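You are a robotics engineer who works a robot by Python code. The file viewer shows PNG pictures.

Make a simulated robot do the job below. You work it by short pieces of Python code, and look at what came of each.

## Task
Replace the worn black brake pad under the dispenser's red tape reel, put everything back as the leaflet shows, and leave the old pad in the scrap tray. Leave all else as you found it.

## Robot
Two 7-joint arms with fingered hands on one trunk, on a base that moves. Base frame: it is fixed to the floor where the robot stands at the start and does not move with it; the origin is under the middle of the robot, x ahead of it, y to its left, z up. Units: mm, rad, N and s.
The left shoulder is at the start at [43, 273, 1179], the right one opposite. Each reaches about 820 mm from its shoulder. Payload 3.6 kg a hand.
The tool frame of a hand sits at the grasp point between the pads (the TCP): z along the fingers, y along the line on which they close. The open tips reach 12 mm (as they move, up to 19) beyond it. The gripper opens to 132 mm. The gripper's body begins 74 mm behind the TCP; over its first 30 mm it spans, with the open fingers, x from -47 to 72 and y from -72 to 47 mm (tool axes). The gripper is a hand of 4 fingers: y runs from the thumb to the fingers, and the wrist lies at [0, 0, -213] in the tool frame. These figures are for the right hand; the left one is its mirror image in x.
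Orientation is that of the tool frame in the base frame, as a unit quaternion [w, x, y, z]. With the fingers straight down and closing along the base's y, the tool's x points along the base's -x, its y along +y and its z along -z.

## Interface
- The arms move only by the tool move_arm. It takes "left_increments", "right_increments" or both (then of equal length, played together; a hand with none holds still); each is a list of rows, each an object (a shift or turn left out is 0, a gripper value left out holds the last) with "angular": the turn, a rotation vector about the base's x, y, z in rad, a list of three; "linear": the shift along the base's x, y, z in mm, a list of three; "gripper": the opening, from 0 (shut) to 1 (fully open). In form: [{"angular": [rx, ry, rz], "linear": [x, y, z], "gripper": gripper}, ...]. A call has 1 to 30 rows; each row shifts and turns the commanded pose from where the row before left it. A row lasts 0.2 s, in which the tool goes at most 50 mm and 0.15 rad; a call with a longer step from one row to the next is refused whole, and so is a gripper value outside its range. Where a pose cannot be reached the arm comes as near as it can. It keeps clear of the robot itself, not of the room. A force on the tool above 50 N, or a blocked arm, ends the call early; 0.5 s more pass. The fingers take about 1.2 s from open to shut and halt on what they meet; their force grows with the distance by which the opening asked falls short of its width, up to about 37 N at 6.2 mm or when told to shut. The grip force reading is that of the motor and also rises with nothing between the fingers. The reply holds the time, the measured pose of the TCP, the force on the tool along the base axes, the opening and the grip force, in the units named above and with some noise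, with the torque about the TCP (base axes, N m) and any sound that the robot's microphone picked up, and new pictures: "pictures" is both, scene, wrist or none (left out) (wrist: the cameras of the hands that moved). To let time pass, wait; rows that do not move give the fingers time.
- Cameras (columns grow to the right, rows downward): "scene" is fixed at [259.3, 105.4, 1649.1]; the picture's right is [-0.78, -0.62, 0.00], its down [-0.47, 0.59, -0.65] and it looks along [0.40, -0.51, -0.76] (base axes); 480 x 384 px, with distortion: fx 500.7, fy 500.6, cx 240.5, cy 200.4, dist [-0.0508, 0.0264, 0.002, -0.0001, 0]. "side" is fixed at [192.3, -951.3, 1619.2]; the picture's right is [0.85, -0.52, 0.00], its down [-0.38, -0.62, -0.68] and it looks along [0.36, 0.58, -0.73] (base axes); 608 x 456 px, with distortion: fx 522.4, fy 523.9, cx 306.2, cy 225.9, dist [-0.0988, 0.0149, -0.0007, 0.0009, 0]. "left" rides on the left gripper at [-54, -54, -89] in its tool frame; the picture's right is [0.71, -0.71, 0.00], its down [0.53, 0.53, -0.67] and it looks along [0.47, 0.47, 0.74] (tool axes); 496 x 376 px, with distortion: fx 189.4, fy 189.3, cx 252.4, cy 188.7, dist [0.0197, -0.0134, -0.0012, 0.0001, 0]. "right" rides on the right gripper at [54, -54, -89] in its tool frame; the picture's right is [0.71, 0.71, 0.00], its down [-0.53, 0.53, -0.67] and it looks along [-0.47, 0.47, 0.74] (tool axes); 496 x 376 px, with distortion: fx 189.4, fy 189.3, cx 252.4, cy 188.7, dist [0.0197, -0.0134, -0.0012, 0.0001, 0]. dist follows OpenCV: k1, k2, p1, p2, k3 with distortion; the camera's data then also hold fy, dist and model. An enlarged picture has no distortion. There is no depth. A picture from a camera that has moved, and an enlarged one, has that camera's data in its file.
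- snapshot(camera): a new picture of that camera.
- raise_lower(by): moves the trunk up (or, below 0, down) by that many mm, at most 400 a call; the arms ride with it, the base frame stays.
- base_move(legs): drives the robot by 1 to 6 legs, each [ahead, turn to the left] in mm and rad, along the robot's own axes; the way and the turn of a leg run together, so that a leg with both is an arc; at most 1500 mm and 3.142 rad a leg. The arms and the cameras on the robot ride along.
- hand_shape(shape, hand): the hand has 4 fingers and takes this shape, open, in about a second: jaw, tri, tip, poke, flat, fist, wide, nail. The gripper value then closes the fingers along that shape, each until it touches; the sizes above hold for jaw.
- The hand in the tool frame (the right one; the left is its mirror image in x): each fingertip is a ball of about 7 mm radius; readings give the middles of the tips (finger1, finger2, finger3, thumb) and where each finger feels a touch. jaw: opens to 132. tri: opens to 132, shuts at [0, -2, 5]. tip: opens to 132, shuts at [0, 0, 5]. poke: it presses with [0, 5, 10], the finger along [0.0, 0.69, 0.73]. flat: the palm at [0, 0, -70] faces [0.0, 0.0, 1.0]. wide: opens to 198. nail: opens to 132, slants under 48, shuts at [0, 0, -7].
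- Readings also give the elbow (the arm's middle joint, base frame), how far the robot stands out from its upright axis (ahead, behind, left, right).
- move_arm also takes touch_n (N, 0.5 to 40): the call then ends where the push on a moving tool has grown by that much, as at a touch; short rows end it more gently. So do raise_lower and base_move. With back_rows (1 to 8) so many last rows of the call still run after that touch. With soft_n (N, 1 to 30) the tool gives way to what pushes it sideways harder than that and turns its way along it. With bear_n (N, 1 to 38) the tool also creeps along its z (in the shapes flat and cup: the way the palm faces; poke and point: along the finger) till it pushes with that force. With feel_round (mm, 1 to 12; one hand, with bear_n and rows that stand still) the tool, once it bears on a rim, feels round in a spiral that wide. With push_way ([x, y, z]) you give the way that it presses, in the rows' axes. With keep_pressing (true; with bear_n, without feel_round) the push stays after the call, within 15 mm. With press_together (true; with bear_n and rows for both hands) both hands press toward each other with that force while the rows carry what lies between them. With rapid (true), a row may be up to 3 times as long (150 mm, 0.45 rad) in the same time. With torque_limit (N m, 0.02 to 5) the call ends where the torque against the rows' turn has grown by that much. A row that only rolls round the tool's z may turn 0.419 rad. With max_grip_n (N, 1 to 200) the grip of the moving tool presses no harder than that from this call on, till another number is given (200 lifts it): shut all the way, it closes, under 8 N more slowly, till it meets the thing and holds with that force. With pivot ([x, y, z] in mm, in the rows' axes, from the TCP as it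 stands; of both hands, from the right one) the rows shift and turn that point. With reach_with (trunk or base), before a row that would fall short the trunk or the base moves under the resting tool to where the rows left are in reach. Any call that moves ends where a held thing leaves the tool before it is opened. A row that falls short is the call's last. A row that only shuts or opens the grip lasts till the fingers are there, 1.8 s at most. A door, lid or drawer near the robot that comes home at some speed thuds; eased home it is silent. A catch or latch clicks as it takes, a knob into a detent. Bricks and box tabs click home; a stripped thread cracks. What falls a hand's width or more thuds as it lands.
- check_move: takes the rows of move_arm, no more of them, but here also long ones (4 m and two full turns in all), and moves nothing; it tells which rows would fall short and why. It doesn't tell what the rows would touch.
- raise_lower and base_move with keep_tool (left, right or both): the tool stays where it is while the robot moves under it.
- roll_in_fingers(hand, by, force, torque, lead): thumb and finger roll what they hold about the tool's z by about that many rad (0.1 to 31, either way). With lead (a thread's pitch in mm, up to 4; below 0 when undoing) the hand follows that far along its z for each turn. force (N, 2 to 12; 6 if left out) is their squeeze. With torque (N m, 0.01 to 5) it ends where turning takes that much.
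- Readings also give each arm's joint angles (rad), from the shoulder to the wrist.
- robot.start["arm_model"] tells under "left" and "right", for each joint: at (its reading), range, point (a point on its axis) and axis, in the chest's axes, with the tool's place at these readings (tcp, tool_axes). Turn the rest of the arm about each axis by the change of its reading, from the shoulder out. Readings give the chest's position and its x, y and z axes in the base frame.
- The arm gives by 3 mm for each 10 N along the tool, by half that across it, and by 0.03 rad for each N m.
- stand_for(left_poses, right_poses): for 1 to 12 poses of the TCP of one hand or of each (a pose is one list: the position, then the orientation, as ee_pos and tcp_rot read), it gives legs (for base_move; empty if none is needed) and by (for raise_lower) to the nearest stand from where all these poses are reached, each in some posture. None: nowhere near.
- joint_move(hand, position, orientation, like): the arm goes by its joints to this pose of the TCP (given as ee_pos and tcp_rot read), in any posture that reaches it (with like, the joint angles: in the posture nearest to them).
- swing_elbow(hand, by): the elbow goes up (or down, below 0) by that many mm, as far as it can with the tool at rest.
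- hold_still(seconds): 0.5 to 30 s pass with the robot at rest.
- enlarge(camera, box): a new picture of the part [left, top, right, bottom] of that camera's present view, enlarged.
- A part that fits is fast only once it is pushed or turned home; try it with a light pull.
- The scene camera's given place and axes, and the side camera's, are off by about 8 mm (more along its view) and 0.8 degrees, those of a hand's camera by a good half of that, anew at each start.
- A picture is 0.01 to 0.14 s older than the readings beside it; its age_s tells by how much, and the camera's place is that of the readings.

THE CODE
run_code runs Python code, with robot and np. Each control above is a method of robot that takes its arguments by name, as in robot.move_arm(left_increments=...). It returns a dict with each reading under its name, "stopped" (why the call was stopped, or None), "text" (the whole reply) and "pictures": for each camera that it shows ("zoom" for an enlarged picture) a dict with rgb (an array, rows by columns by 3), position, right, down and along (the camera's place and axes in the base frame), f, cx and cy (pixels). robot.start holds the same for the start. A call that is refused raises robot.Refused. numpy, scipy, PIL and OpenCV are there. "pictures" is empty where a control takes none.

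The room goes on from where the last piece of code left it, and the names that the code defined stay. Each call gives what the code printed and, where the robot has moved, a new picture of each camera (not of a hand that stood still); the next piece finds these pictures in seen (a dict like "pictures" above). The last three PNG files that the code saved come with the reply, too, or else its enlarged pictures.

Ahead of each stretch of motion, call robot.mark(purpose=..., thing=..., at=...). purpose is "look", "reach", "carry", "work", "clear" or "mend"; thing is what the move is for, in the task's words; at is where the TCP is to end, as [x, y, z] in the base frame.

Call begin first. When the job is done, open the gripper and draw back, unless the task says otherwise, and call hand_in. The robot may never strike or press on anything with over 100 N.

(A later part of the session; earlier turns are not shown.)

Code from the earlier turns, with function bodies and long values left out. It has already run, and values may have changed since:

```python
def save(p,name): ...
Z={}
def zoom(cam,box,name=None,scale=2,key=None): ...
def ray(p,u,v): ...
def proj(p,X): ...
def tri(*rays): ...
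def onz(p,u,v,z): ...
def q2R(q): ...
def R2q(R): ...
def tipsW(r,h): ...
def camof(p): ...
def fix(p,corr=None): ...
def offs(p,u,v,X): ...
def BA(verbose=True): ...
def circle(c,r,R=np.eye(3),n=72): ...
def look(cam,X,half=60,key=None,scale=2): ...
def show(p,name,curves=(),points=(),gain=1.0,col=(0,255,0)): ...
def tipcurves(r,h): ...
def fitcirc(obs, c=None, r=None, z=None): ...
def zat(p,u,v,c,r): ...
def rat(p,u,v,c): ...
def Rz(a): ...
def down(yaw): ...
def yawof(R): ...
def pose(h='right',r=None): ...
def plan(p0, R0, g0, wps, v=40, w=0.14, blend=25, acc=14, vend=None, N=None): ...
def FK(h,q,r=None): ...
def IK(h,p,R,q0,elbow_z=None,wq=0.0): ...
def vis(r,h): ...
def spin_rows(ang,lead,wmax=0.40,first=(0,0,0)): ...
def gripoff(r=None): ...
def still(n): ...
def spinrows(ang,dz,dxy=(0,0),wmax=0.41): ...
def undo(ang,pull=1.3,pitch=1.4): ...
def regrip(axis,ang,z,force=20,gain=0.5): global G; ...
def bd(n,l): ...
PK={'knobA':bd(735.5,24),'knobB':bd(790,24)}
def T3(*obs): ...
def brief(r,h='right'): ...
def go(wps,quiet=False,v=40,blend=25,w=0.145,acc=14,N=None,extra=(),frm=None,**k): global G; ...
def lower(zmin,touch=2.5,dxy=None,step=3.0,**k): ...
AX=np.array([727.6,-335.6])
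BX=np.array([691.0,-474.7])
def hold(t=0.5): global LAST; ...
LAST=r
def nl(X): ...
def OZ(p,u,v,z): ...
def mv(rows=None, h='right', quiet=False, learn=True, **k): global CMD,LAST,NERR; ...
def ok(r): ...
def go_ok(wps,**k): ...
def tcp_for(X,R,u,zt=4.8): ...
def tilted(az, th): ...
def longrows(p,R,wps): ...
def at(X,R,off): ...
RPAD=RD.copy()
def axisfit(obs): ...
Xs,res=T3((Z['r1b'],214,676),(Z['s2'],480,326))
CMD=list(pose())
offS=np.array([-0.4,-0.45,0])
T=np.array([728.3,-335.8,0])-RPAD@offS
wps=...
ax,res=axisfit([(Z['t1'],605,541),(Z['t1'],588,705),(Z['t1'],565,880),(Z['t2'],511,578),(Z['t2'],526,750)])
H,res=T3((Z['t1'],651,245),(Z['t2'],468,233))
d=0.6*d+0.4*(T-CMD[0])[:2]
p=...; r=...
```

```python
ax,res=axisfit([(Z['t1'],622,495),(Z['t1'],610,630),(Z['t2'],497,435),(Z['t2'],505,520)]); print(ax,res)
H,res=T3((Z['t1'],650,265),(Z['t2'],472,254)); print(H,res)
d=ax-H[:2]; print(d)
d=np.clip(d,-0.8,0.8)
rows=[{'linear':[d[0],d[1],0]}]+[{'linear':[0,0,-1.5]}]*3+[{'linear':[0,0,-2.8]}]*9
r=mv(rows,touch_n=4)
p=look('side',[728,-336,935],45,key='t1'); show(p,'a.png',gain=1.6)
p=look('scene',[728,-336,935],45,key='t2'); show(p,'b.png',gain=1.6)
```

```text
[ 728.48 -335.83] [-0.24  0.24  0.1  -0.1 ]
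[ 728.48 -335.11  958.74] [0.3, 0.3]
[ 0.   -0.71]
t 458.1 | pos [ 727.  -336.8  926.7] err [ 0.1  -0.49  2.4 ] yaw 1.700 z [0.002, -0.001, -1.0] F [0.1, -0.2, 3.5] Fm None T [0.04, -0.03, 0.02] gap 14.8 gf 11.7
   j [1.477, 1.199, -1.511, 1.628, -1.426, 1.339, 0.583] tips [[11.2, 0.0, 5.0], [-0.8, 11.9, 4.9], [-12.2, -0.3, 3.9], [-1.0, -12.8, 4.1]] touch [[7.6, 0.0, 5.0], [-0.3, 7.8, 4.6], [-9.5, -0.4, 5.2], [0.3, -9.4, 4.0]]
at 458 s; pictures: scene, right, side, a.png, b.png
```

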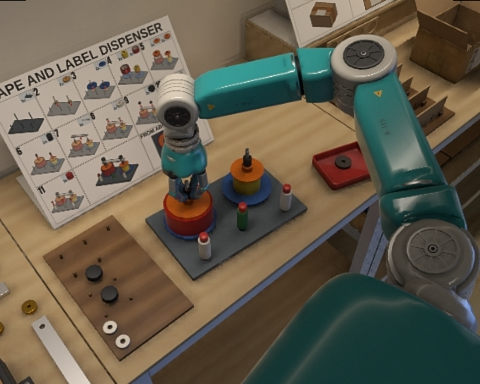

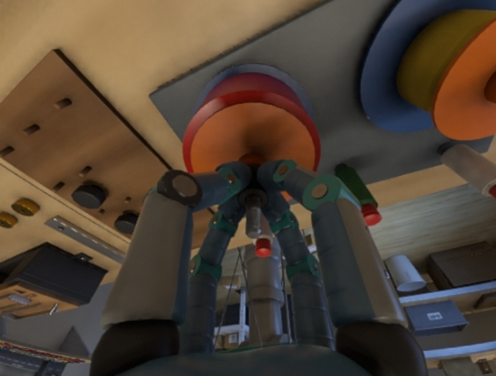

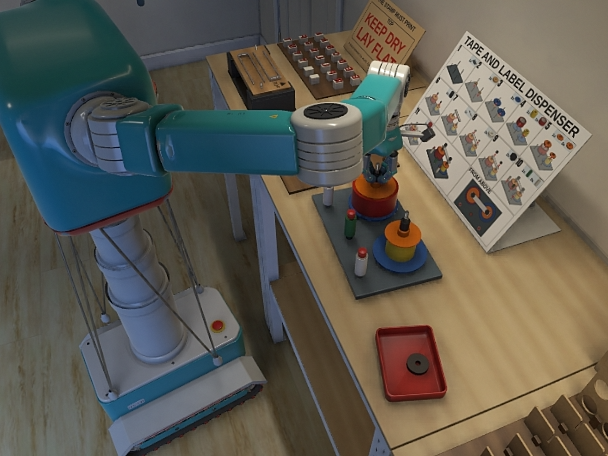

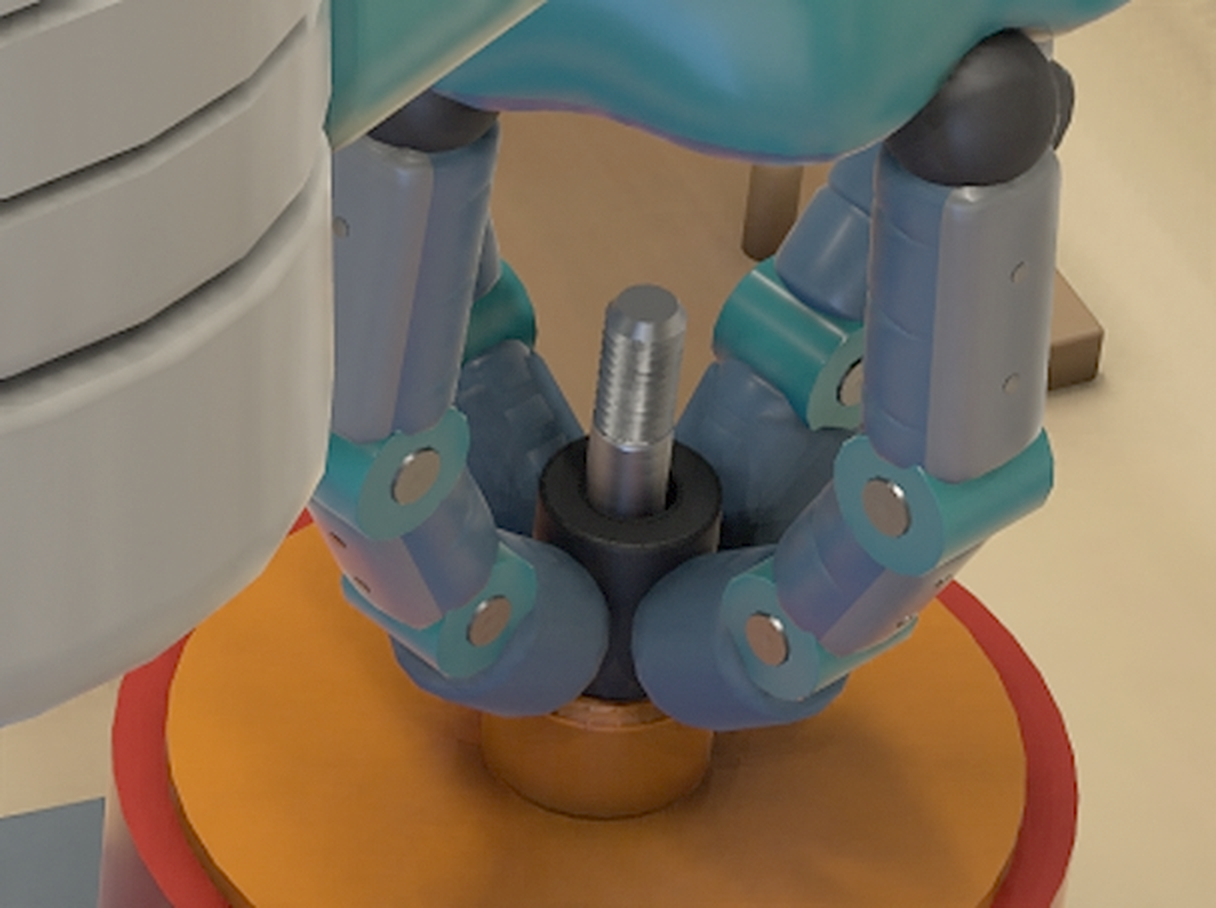

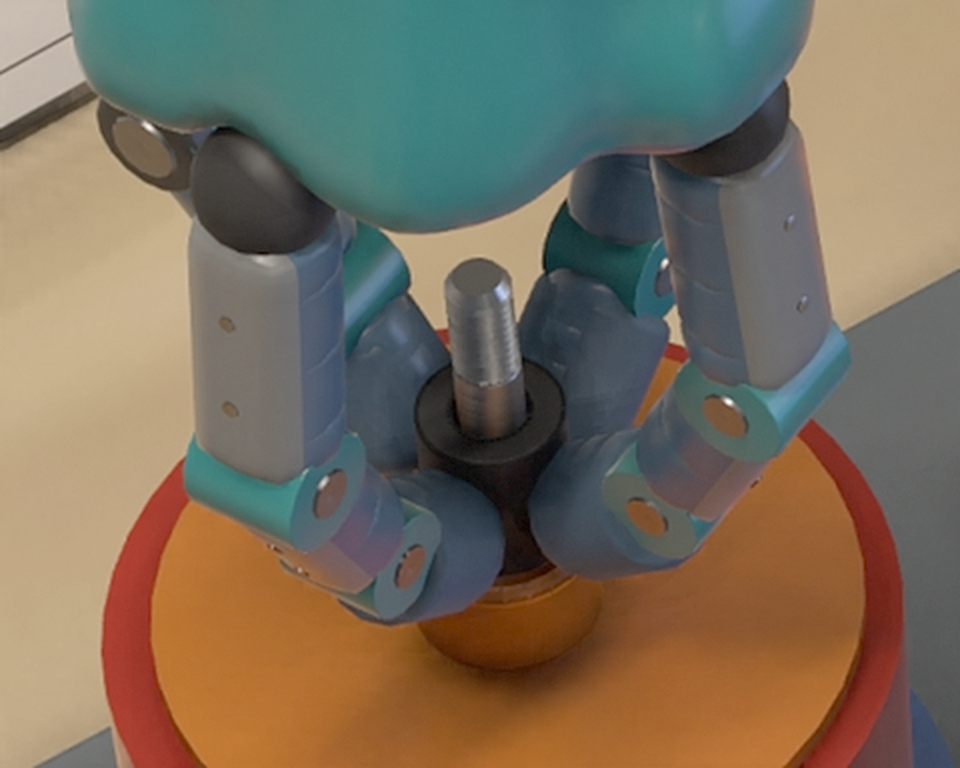

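```python
robot.mark(purpose='clear',thing='black spacer',at=[728,-336,990])
r=mv([{'gripper':36/132}]); G=36/132
print(PK['bar_tcp'],PK['bar_grip'])
p=look('scene',[700,16,827],110,key='b2'); show(p,'a.png',gain=1.2)
p=look('side',[700,16,827],110,key='b1'); show(p,'b.png',gain=1.2)
print([k for k in Z.keys()])
```

```text
t 459.3 | pos [ 726.1 -337.1  924.8] err [-0.8  -0.79  0.5 ] yaw 1.700 z [0.003, -0.003, -1.0] F [-0.5, 0.0, -0.2] Fm [-0.08, 0.11, 1.34] T [0.0, -0.03, 0.01] gap 37.2 gf 0.1
   j [1.475, 1.199, -1.511, 1.63, -1.428, 1.337, 0.585] tips [[23.9, -0.3, 4.7], [0.1, 24.9, 5.9], [-23.6, -0.3, 5.3], [-0.1, -24.9, 5.2]] touch None
(array([709.9,  16.2, 831.1]), array([[ 0.56, -0.83,  0.  ],
       [-0.83, -0.56, -0.  ],
       [ 0.  , -0.  , -1.  ]])) (array([ 709.2, -404.4,  940.3]), array([[-0.86, -0.5 , -0.  ],
       [-0.5 ,  0.86,  0.  ],
       [ 0.  ,  0.  , -1.  ]]))
['sA', 'sB', 'sP', 'dA', 'dB', 'dP', 'dT', 'dL0', 'sR0', 't1', 't2', 'sR1', 'dR1', 'sL1', 'w1', 'sR2', 'dR2', 'k1', 'k1d', 'k2', 'k2d', 'k3', 'k3d', 'n1', 'n1d', 'n2', 'n2d', 'wA', 'wB', 'bar0', 'sT', 'bar1', 'bar1d', 'barP', 'spP', 'r1', 'r1d', 'wt1', 'wt2', 'wt3', 'd1d', 'd1', 'd2d', 'p0d', 'p0', 'wt4', 'discP', 'pl1', 'pl2', 'oldpad_hand', 'tray2', 'brd2', 'tray3', 'np1', 'np2', 'newpad_hand', 'np3', 'np4', 't3', 'd2', 'd1b', 'r2', 'r1b', 'r2b', 'r2c', 's2', 'b2', 'b1']
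at 459 s; pictures: scene, right, side, a.png, b.png
```

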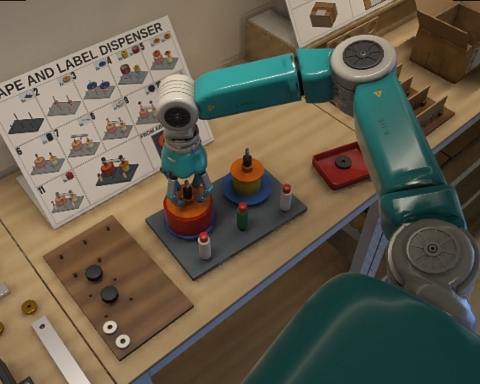

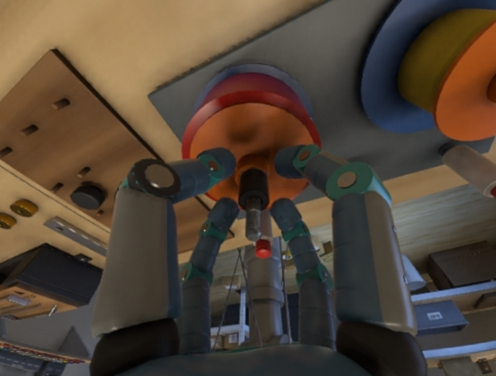

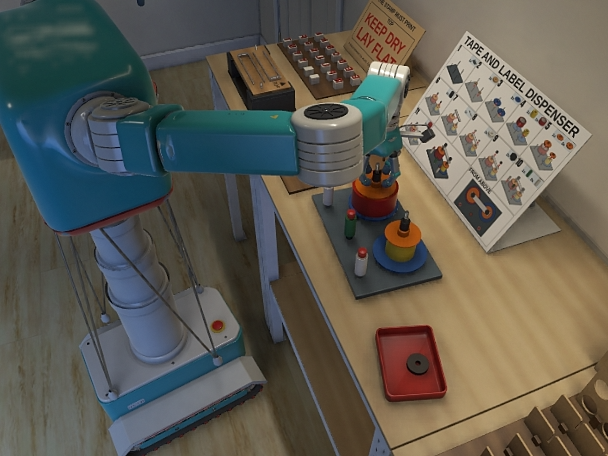

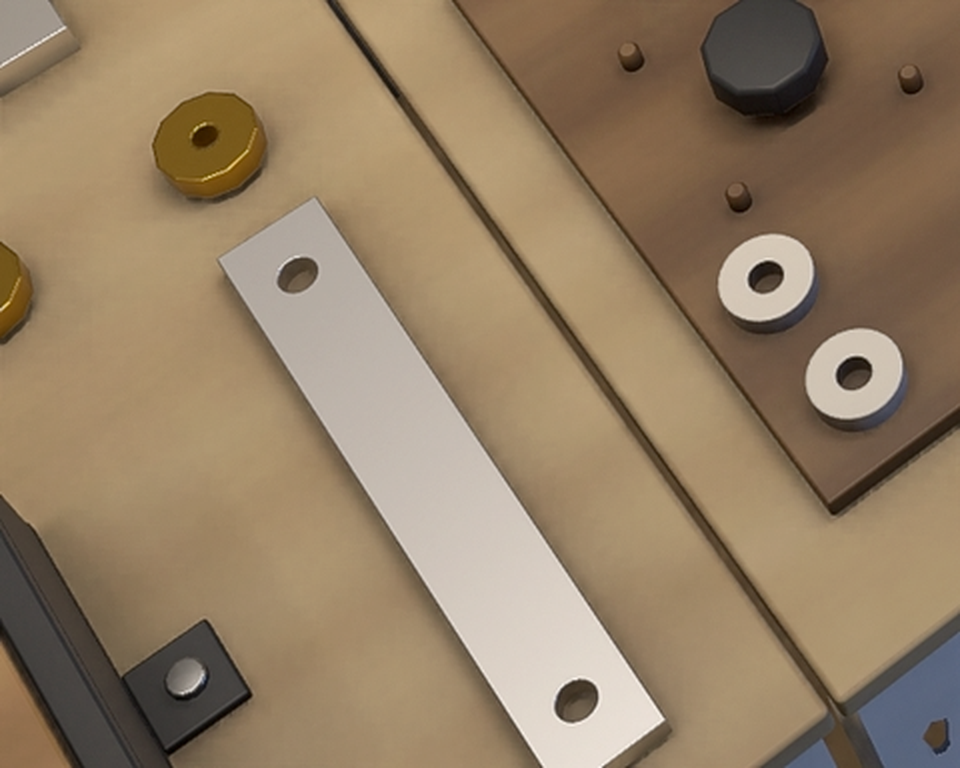

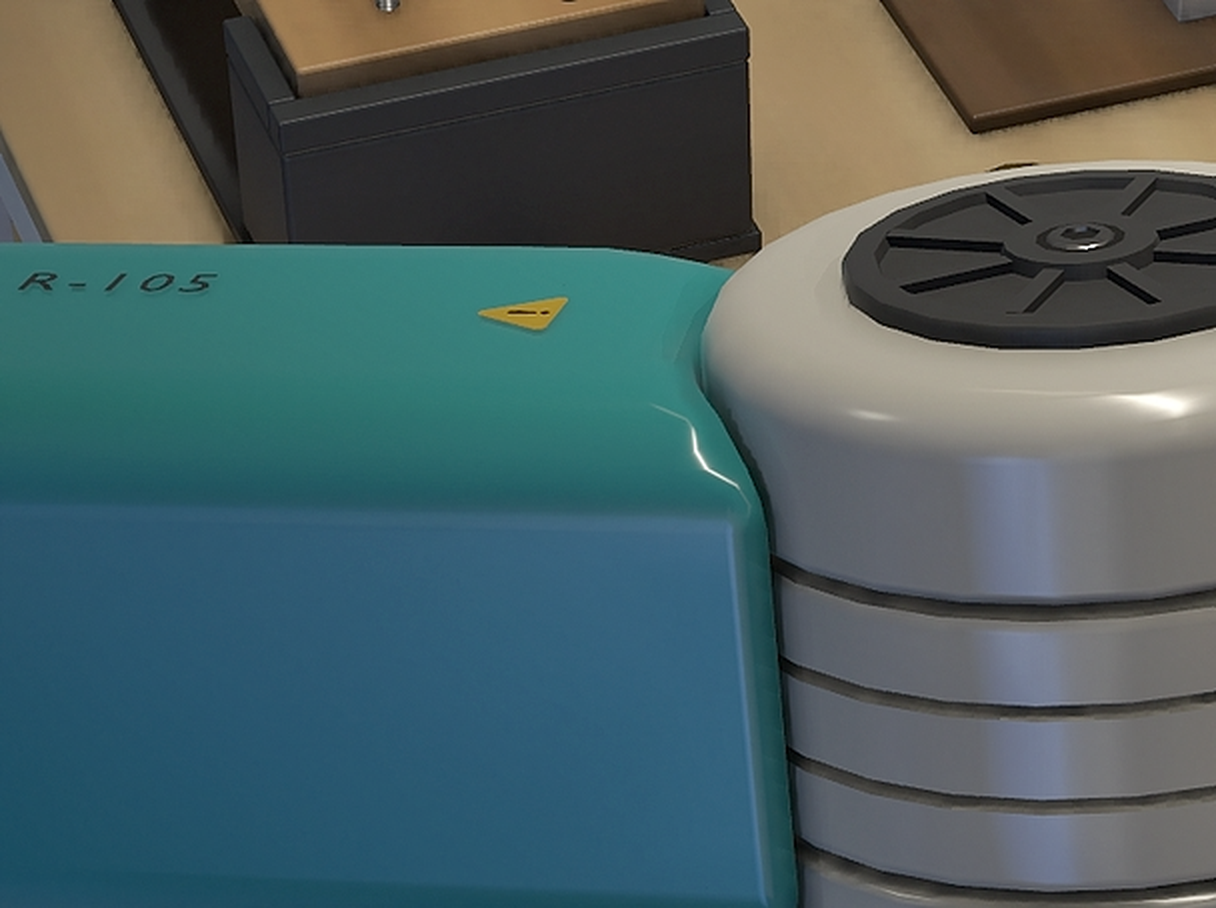

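```python
h1=OZ(Z['b2'],297,274,826.3); h2=OZ(Z['b2'],577,700,826.3); print(h1,h2,np.linalg.norm(h1-h2),np.linalg.norm(np.array(AX[:2])-np.array(BX[:2])))
Mb=(h1+h2)/2; ab=np.arctan2(*(h2-h1)[[1,0]]); print(Mb,ab,ab-np.pi/4)
Mb=0.5*(Mb+PK['bar_tcp'][0]); RB=down(0.5*(ab-np.pi/4+2.165))
robot.mark(purpose='reach',thing='bar',at=[Mb[0],Mb[1],831.5])
wps=[([727,-336,990],RPAD,50/132,30),([Mb[0]+2,Mb[1]-60,975],RB,64/132),([Mb[0],Mb[1],880],RB,64/132),([Mb[0],Mb[1],848],RB,64/132,20)]
rows=plan(*CMD,G,wps,v=45,blend=[16,70,10],w=0.145,acc=14)
c=robot.check_move(right_increments=rows[:30]); print(len(rows),c['text'][:130].split('\n')[0])
if c['text'].startswith('every row'):
    go_ok(wps,v=45,blend=[16,70,10])
    p=look('scene',[705,16,835],100,key='b2'); show(p,'a.png',gain=1.2,points=list(tipsW(LAST,'right')))
    p=look('side',[710,-405,935],100,key='t1'); show(p,'b.png',gain=1.4)
    p=look('scene',[710,-405,935],100,key='t2'); show(p,'c.png',gain=1.4)
```

```text
[780.99   1.83 826.3 ] [638.76  29.11 826.3 ] 144.82587423581637 143.83452297692648
[709.88  15.47 826.3 ] 2.952078561506704 2.1666803981092557
15 every row is in reach
t 462.7 | pos [710.8  16.4 848.4] err [0.46 0.28 0.2 ] yaw 2.174 z [-0.002, 0.001, -1.0] F [0.3, -0.2, 0.1] Fm None T [0.0, 0.04, 0.02] gap 63.0 gf 0.1
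   j [1.569, 0.257, -1.539, 1.175, -1.51, 1.307, 0.614] tips [[38.5, -0.2, 4.8], [-0.5, 37.6, 4.7], [-38.2, 0.2, 4.9], [0.0, -37.4, 5.2]] touch None
at 463 s; pictures: scene, right, side, a.png, b.png, c.png
```

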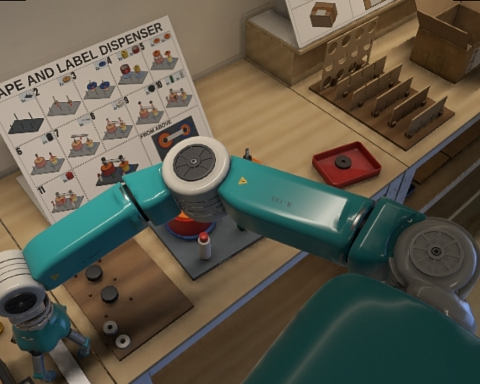

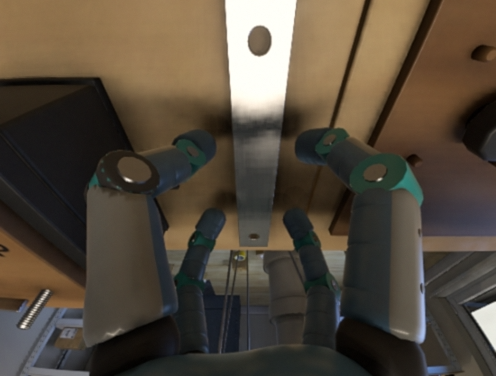

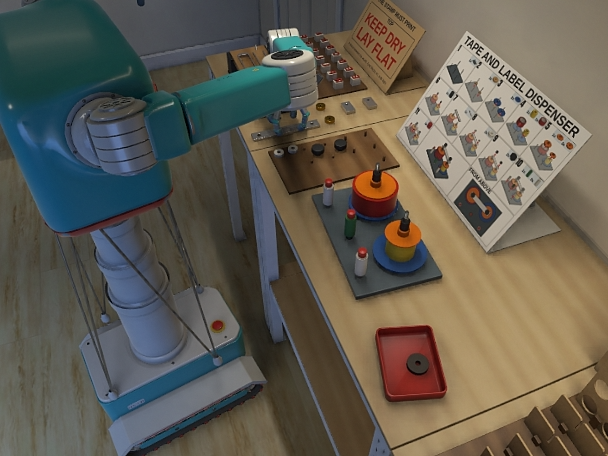

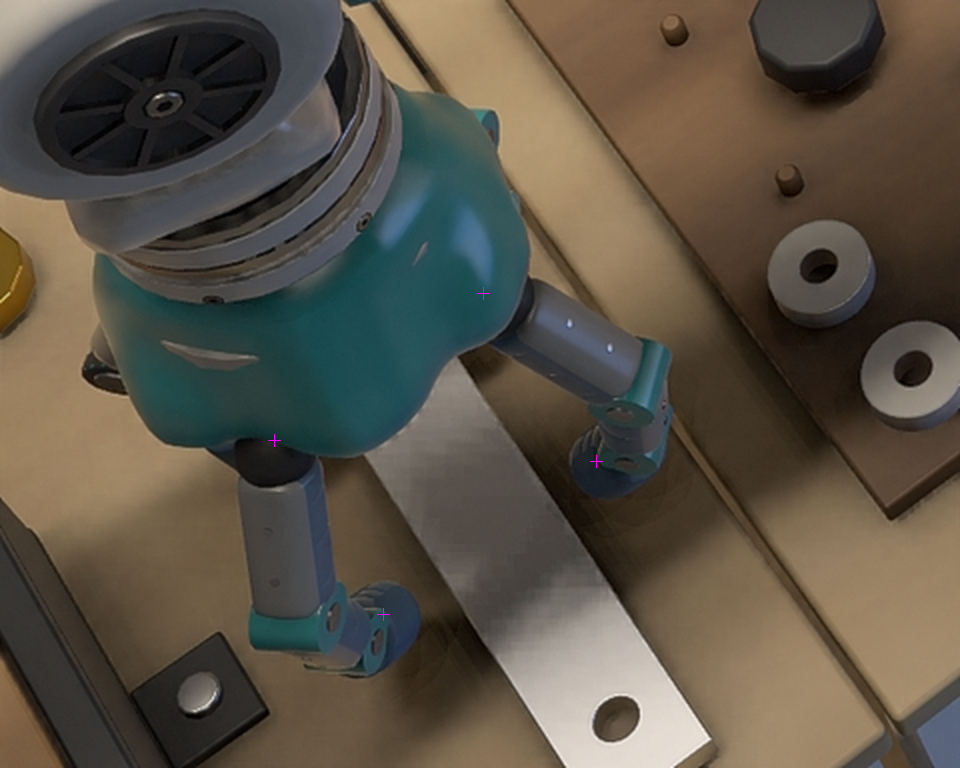

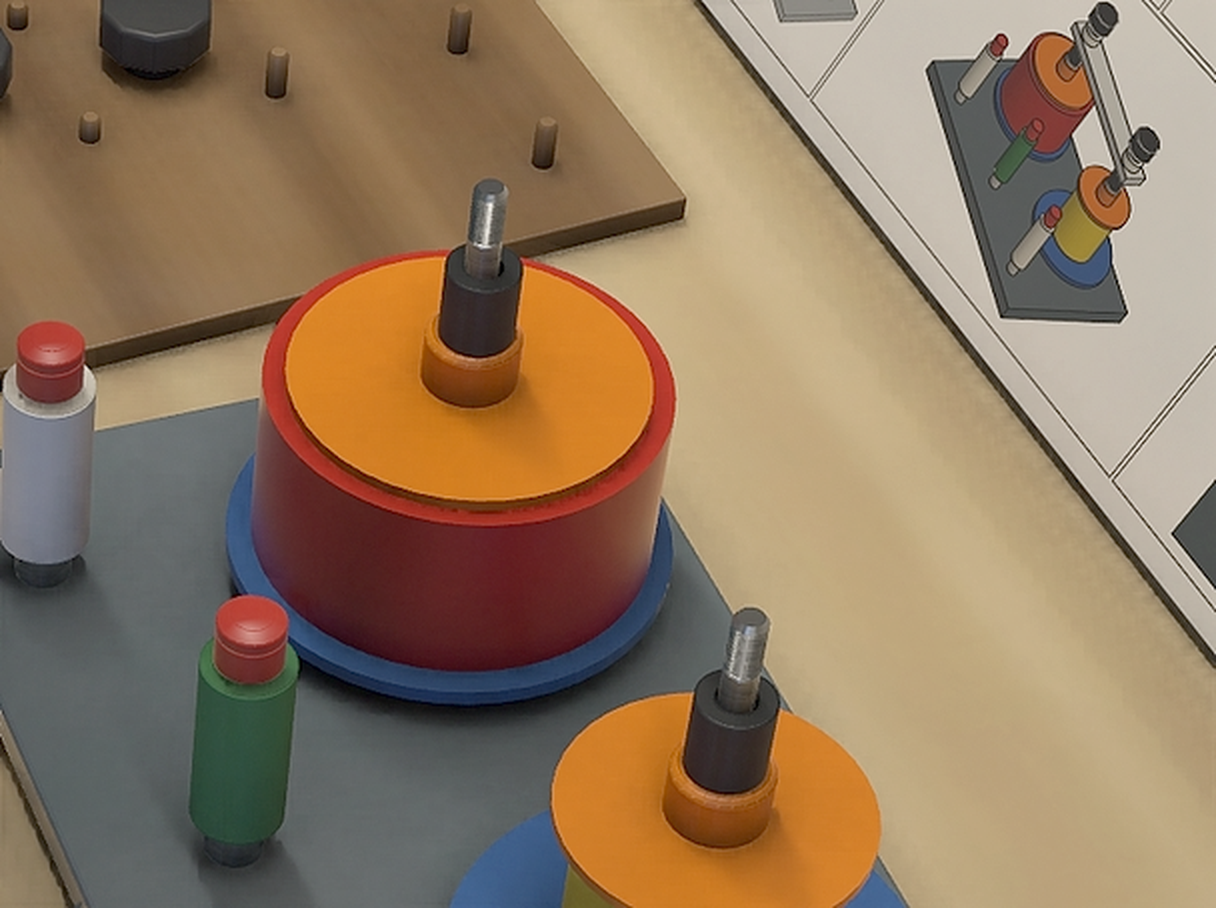

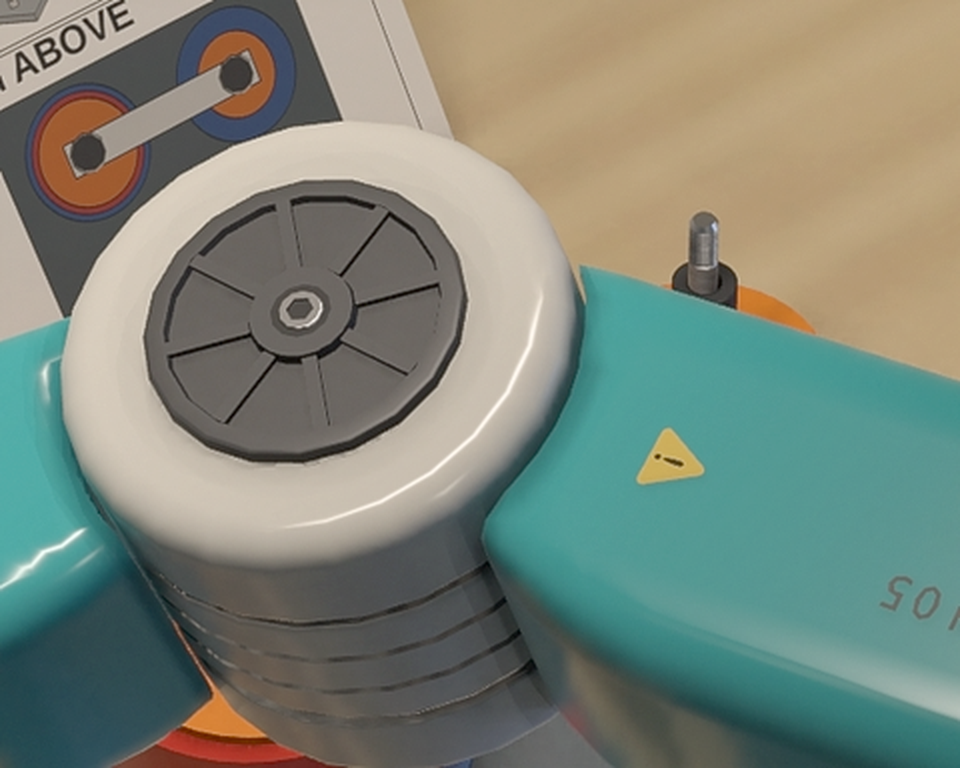

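```python
PBv,res=T3((Z['t1'],750,618),(Z['t2'],704,219)); print('post B top',PBv,res, 'post A',OZ(Z['t1'],490,187,PBv[2]))
dxy=Mb[:2]-CMD[0][:2]+np.array([0,-0.5])
r=lower(828,touch=2.0,dxy=dxy,step=2.5)
r=mv([{'linear':[0,0,0.4]},{'gripper':0.0},{}],max_grip_n=20); G=0.0
print(tipsW(r,'right'))
p=zoom('right',[130,0,380,270],'a.png',key='t3')
p=look('side',[710,16,835],100,key='b1'); show(p,'b.png',gain=1.2)
```

```text
post B top [ 691.76 -474.8   954.6 ] [0.1, 0.1] post A [ 728.22 -335.58  954.6 ]
t 464.9 | pos [709.   15.7 833.2] err [0. 0. 0.] yaw 2.174 z [0.001, 0.002, -1.0] F [0.5, 0.3, 2.3] Fm None T [-0.06, 0.0, 0.01] gap 63.0 gf 0.2
   j [1.545, 0.241, -1.557, 1.157, -1.527, 1.285, 0.611] tips [[38.5, -0.2, 4.8], [-0.5, 37.6, 4.7], [-38.2, 0.2, 4.9], [0.0, -37.4, 5.2]] touch [[38.8, 0.5, 13.2], [-0.5, 39.2, 13.4], None, None]
   STOP stopped in row 9 (right hand): the force on the tool changed by as much as was asked; the commanded pose now lies on the row's line, as far along as the tool got
t 466.8 | pos [709.5  15.5 832.7] err [ 0.5 -0.2 -0.9] yaw 2.174 z [-0.002, 0.001, -1.0] F [-0.3, -0.5, -0.2] Fm [0.44, 0.02, 0.78] T [0.0, 0.0, 0.02] gap 38.9 gf 19.9
   j [1.543, 0.241, -1.555, 1.155, -1.525, 1.283, 0.609] tips [[25.9, -0.3, 4.7], [0.0, 25.5, 3.7], [-25.5, 0.1, 3.9], [-0.3, -23.6, 4.5]] touch [[23.1, -3.5, 6.4], [-3.1, 22.2, 4.7], [-23.4, 2.7, 5.8], [1.7, -21.2, 4.8]]
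[[724.43  -5.65 827.95]
 [688.49   1.04 829.02]
 [694.94  36.45 828.85]
 [728.76  29.14 828.18]]
at 467 s; pictures: scene, right, side, a.png, b.png
```

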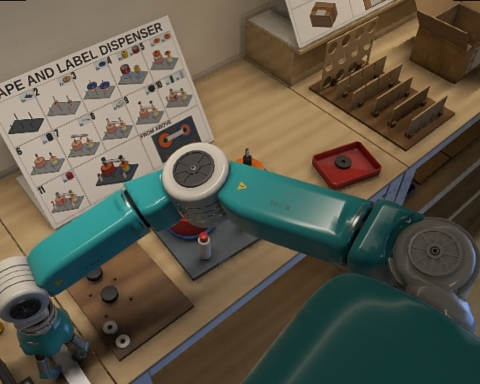

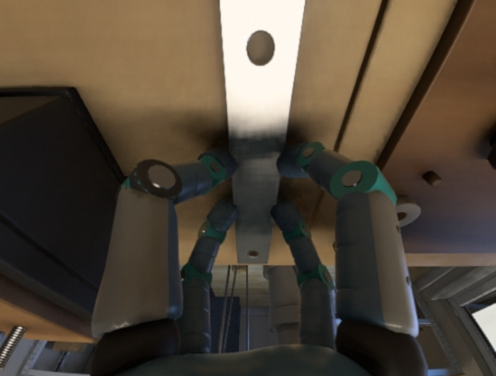

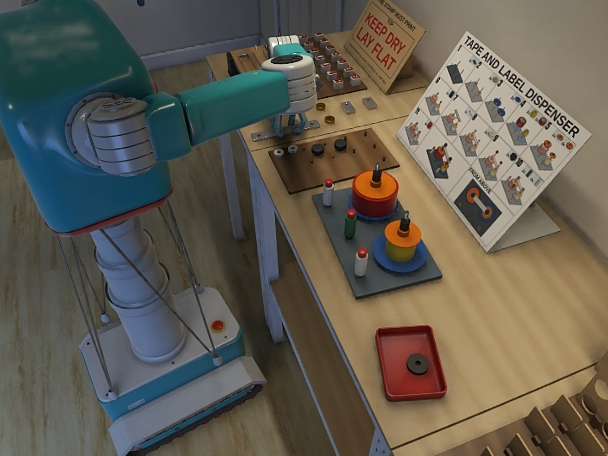

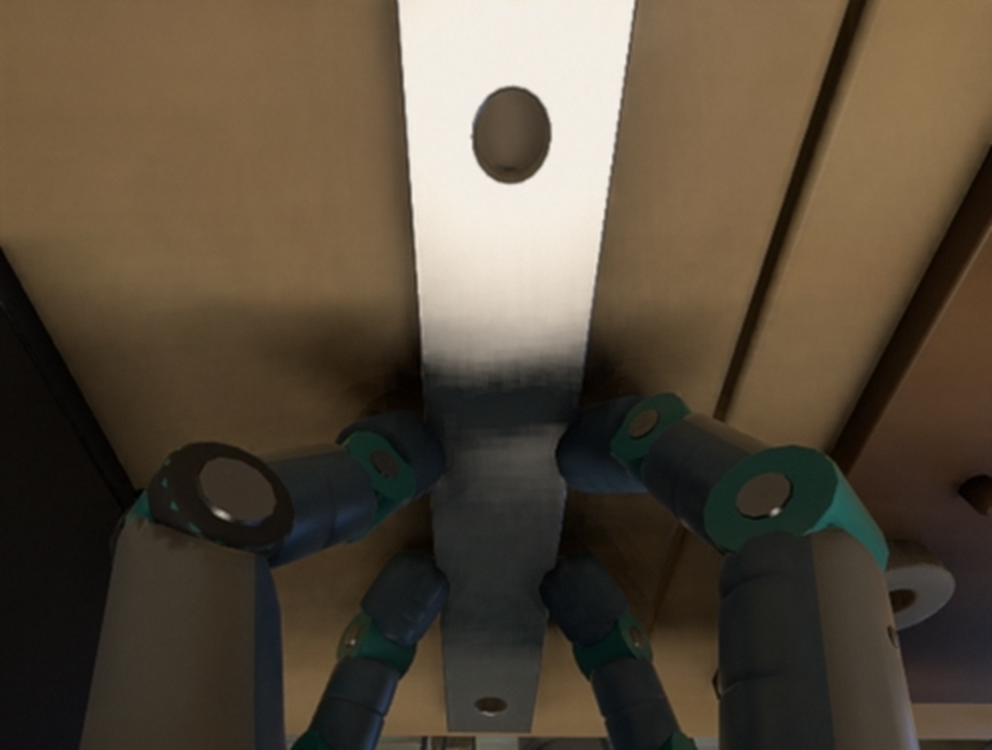

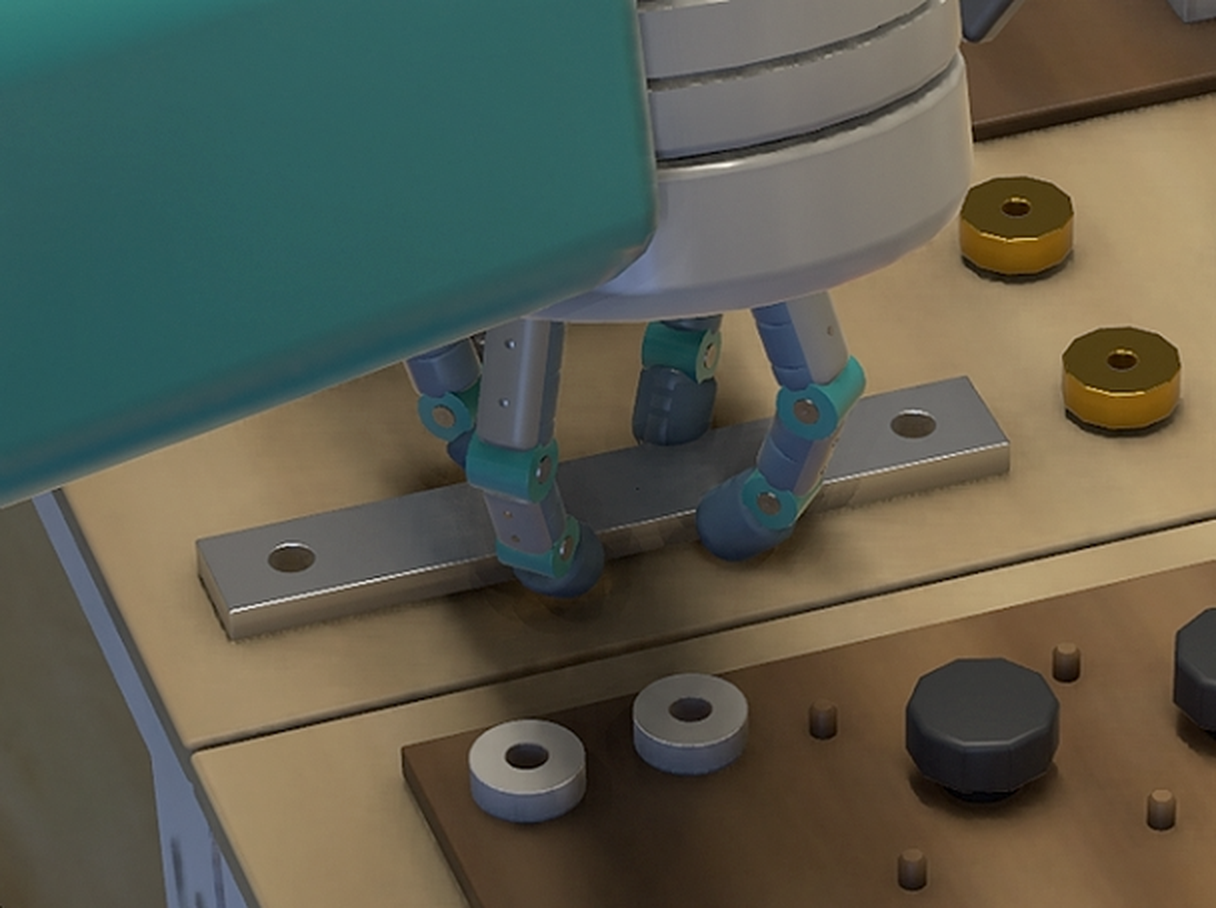

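```python
g1=OZ(Z['b1'],913,424,827.5); g2=OZ(Z['b1'],291,557,827.5); p,R=pose(); print(g1,g2,np.linalg.norm(g1-g2),(g1+g2)/2,np.arctan2(*(g2-g1)[[1,0]]))
robot.mark(purpose='carry',thing='bar',at=[710,-405,943.5])
r=mv([{'linear':[0,0,3]},{'linear':[0,0,6]},{'linear':[0,0,8]},{'linear':[0,0,8]},{},{}])
p=zoom('right',[130,0,380,270],'a.png',key='t3')
p=look('side',[710,16,850],100,key='b1'); show(p,'b.png',gain=1.2)
```

```text
[779.41   2.56 827.5 ] [637.91  30.55 827.5 ] 144.2434503133529 [708.66  16.56 827.5 ] 2.9463008183933623
t 468.1 | pos [709.3  15.  858. ] err [ 0.15 -0.35 -0.3 ] yaw 2.174 z [0.001, 0.002, -1.0] F [0.5, 0.8, -1.4] Fm [-0.07, -0.19, -0.72] T [0.01, 0.0, 0.01] gap 38.9 gf 19.9
   j [1.58, 0.272, -1.532, 1.194, -1.503, 1.316, 0.621] tips [[25.5, -0.4, 4.6], [0.0, 25.5, 3.7], [-25.5, 0.1, 3.9], [-0.3, -23.6, 4.5]] touch [[23.4, -2.4, 5.8], [-3.2, 23.0, 5.1], [-23.2, 3.3, 5.3], [2.1, -21.4, 5.0]]
at 468 s; pictures: scene, right, side, a.png, b.png
```

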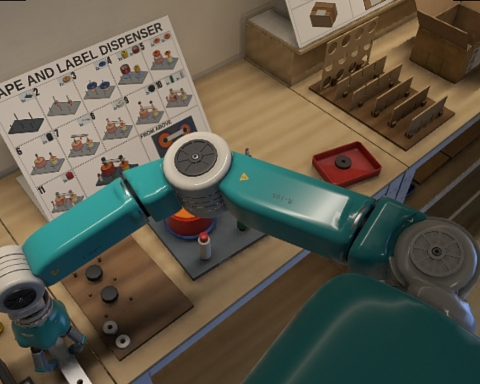

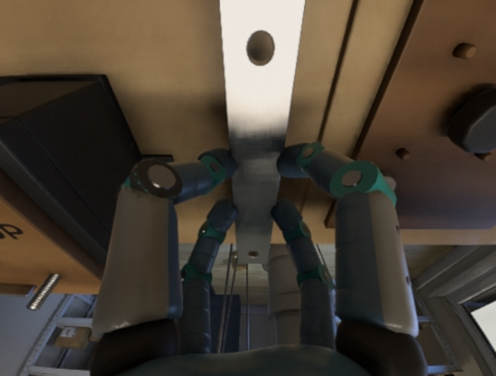

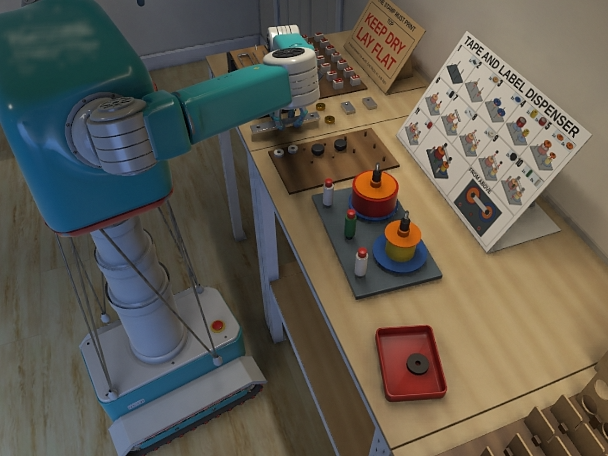

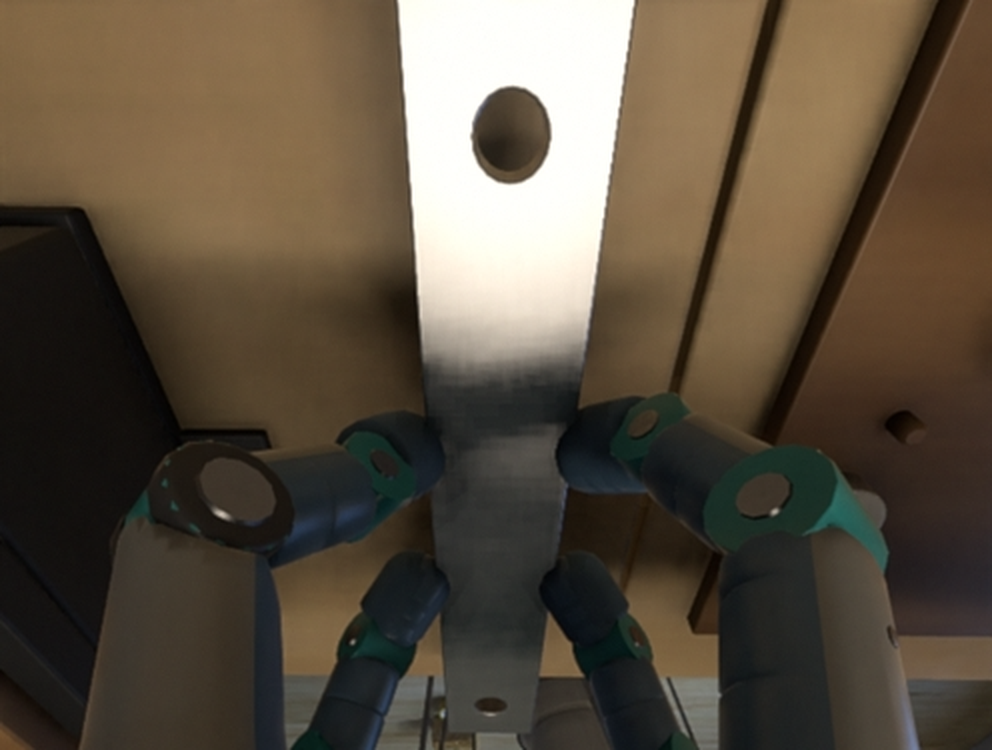

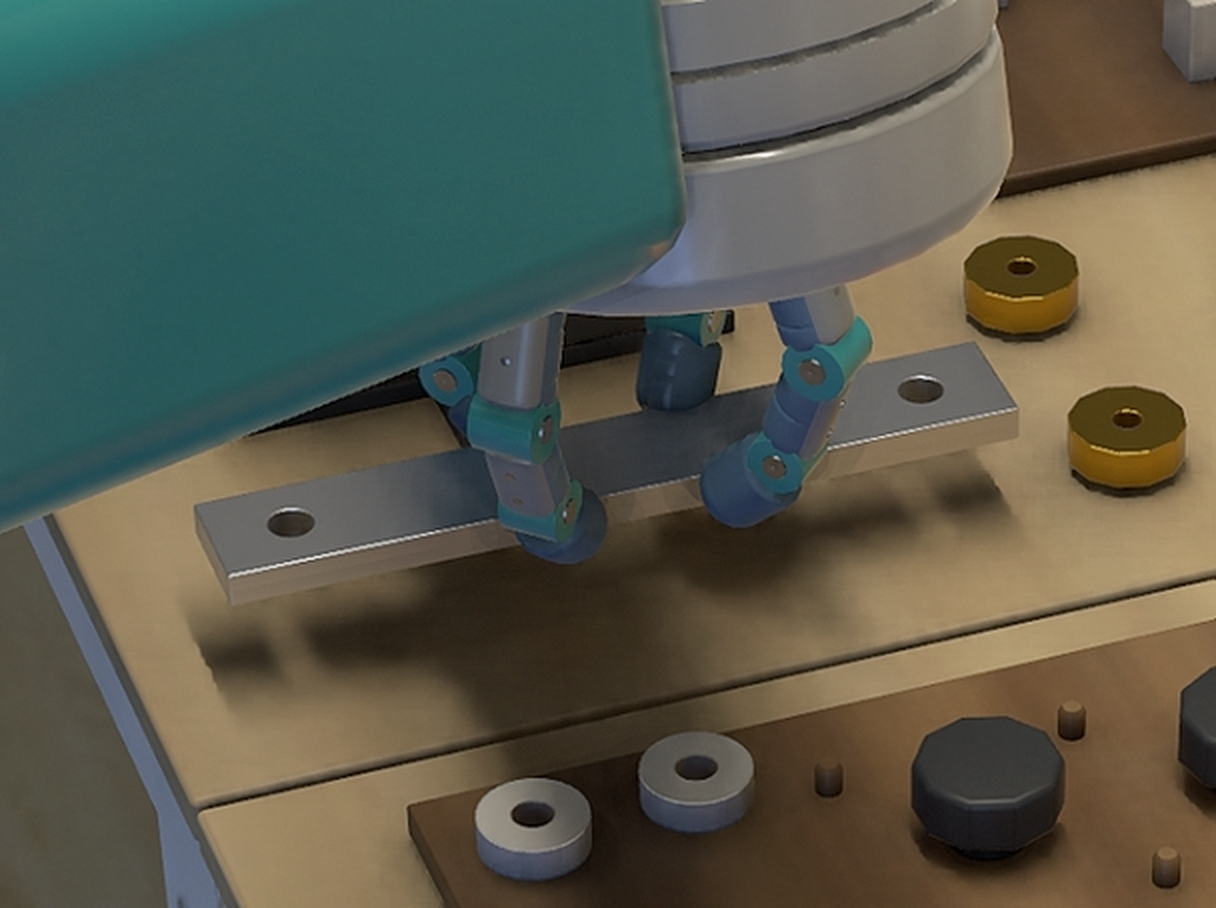

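```python
RB2=down(0.538); Mv=np.array([710.0,-405.3])
wps=[(CMD[0]+[0,-12,115],None,None),([712,-300,1000],down(0.70),None),([Mv[0],Mv[1],998],RB2,None),([Mv[0],Mv[1],973],RB2,None,10)]
rows=plan(*CMD,G,wps,v=35,blend=[45,40,12],w=0.13,acc=9)
c=robot.check_move(right_increments=rows[:30]); print(len(rows),c['text'][:130].split('\n')[0])
if c['text'].startswith('every row'):
    go(wps,v=35,blend=[45,40,12],w=0.13,acc=9,extra=[{},{}])
    p=look('side',[710,-405,955],85,key='t1'); show(p,'a.png',gain=1.3)
    p=look('scene',[710,-405,955],85,key='t2'); show(p,'b.png',gain=1.3)
    p=zoom('right',[130,0,380,270],'c.png',key='t3')
```

```text
23 every row is in reach
t 473.6 | pos [ 711.3 -405.4  972.9] err [ 0.87 -0.07 -0.07] yaw 0.537 z [-0.002, -0.001, -1.0] F [-0.3, -1.0, 0.0] Fm [0.53, -0.06, -1.28] T [0.0, -0.01, 0.01] gap 38.9 gf 19.8
   j [1.518, 1.379, -1.524, 1.637, -1.354, 1.393, 1.578] tips [[26.0, 0.2, 3.7], [0.0, 25.5, 3.7], [-25.5, 0.1, 3.9], [-0.3, -23.6, 4.5]] touch [[23.0, -2.9, 5.4], [-3.2, 22.7, 5.8], [-22.5, 3.0, 6.1], [1.8, -20.6, 4.7]]
at 474 s; pictures: scene, right, side, a.png, b.png, c.png
```

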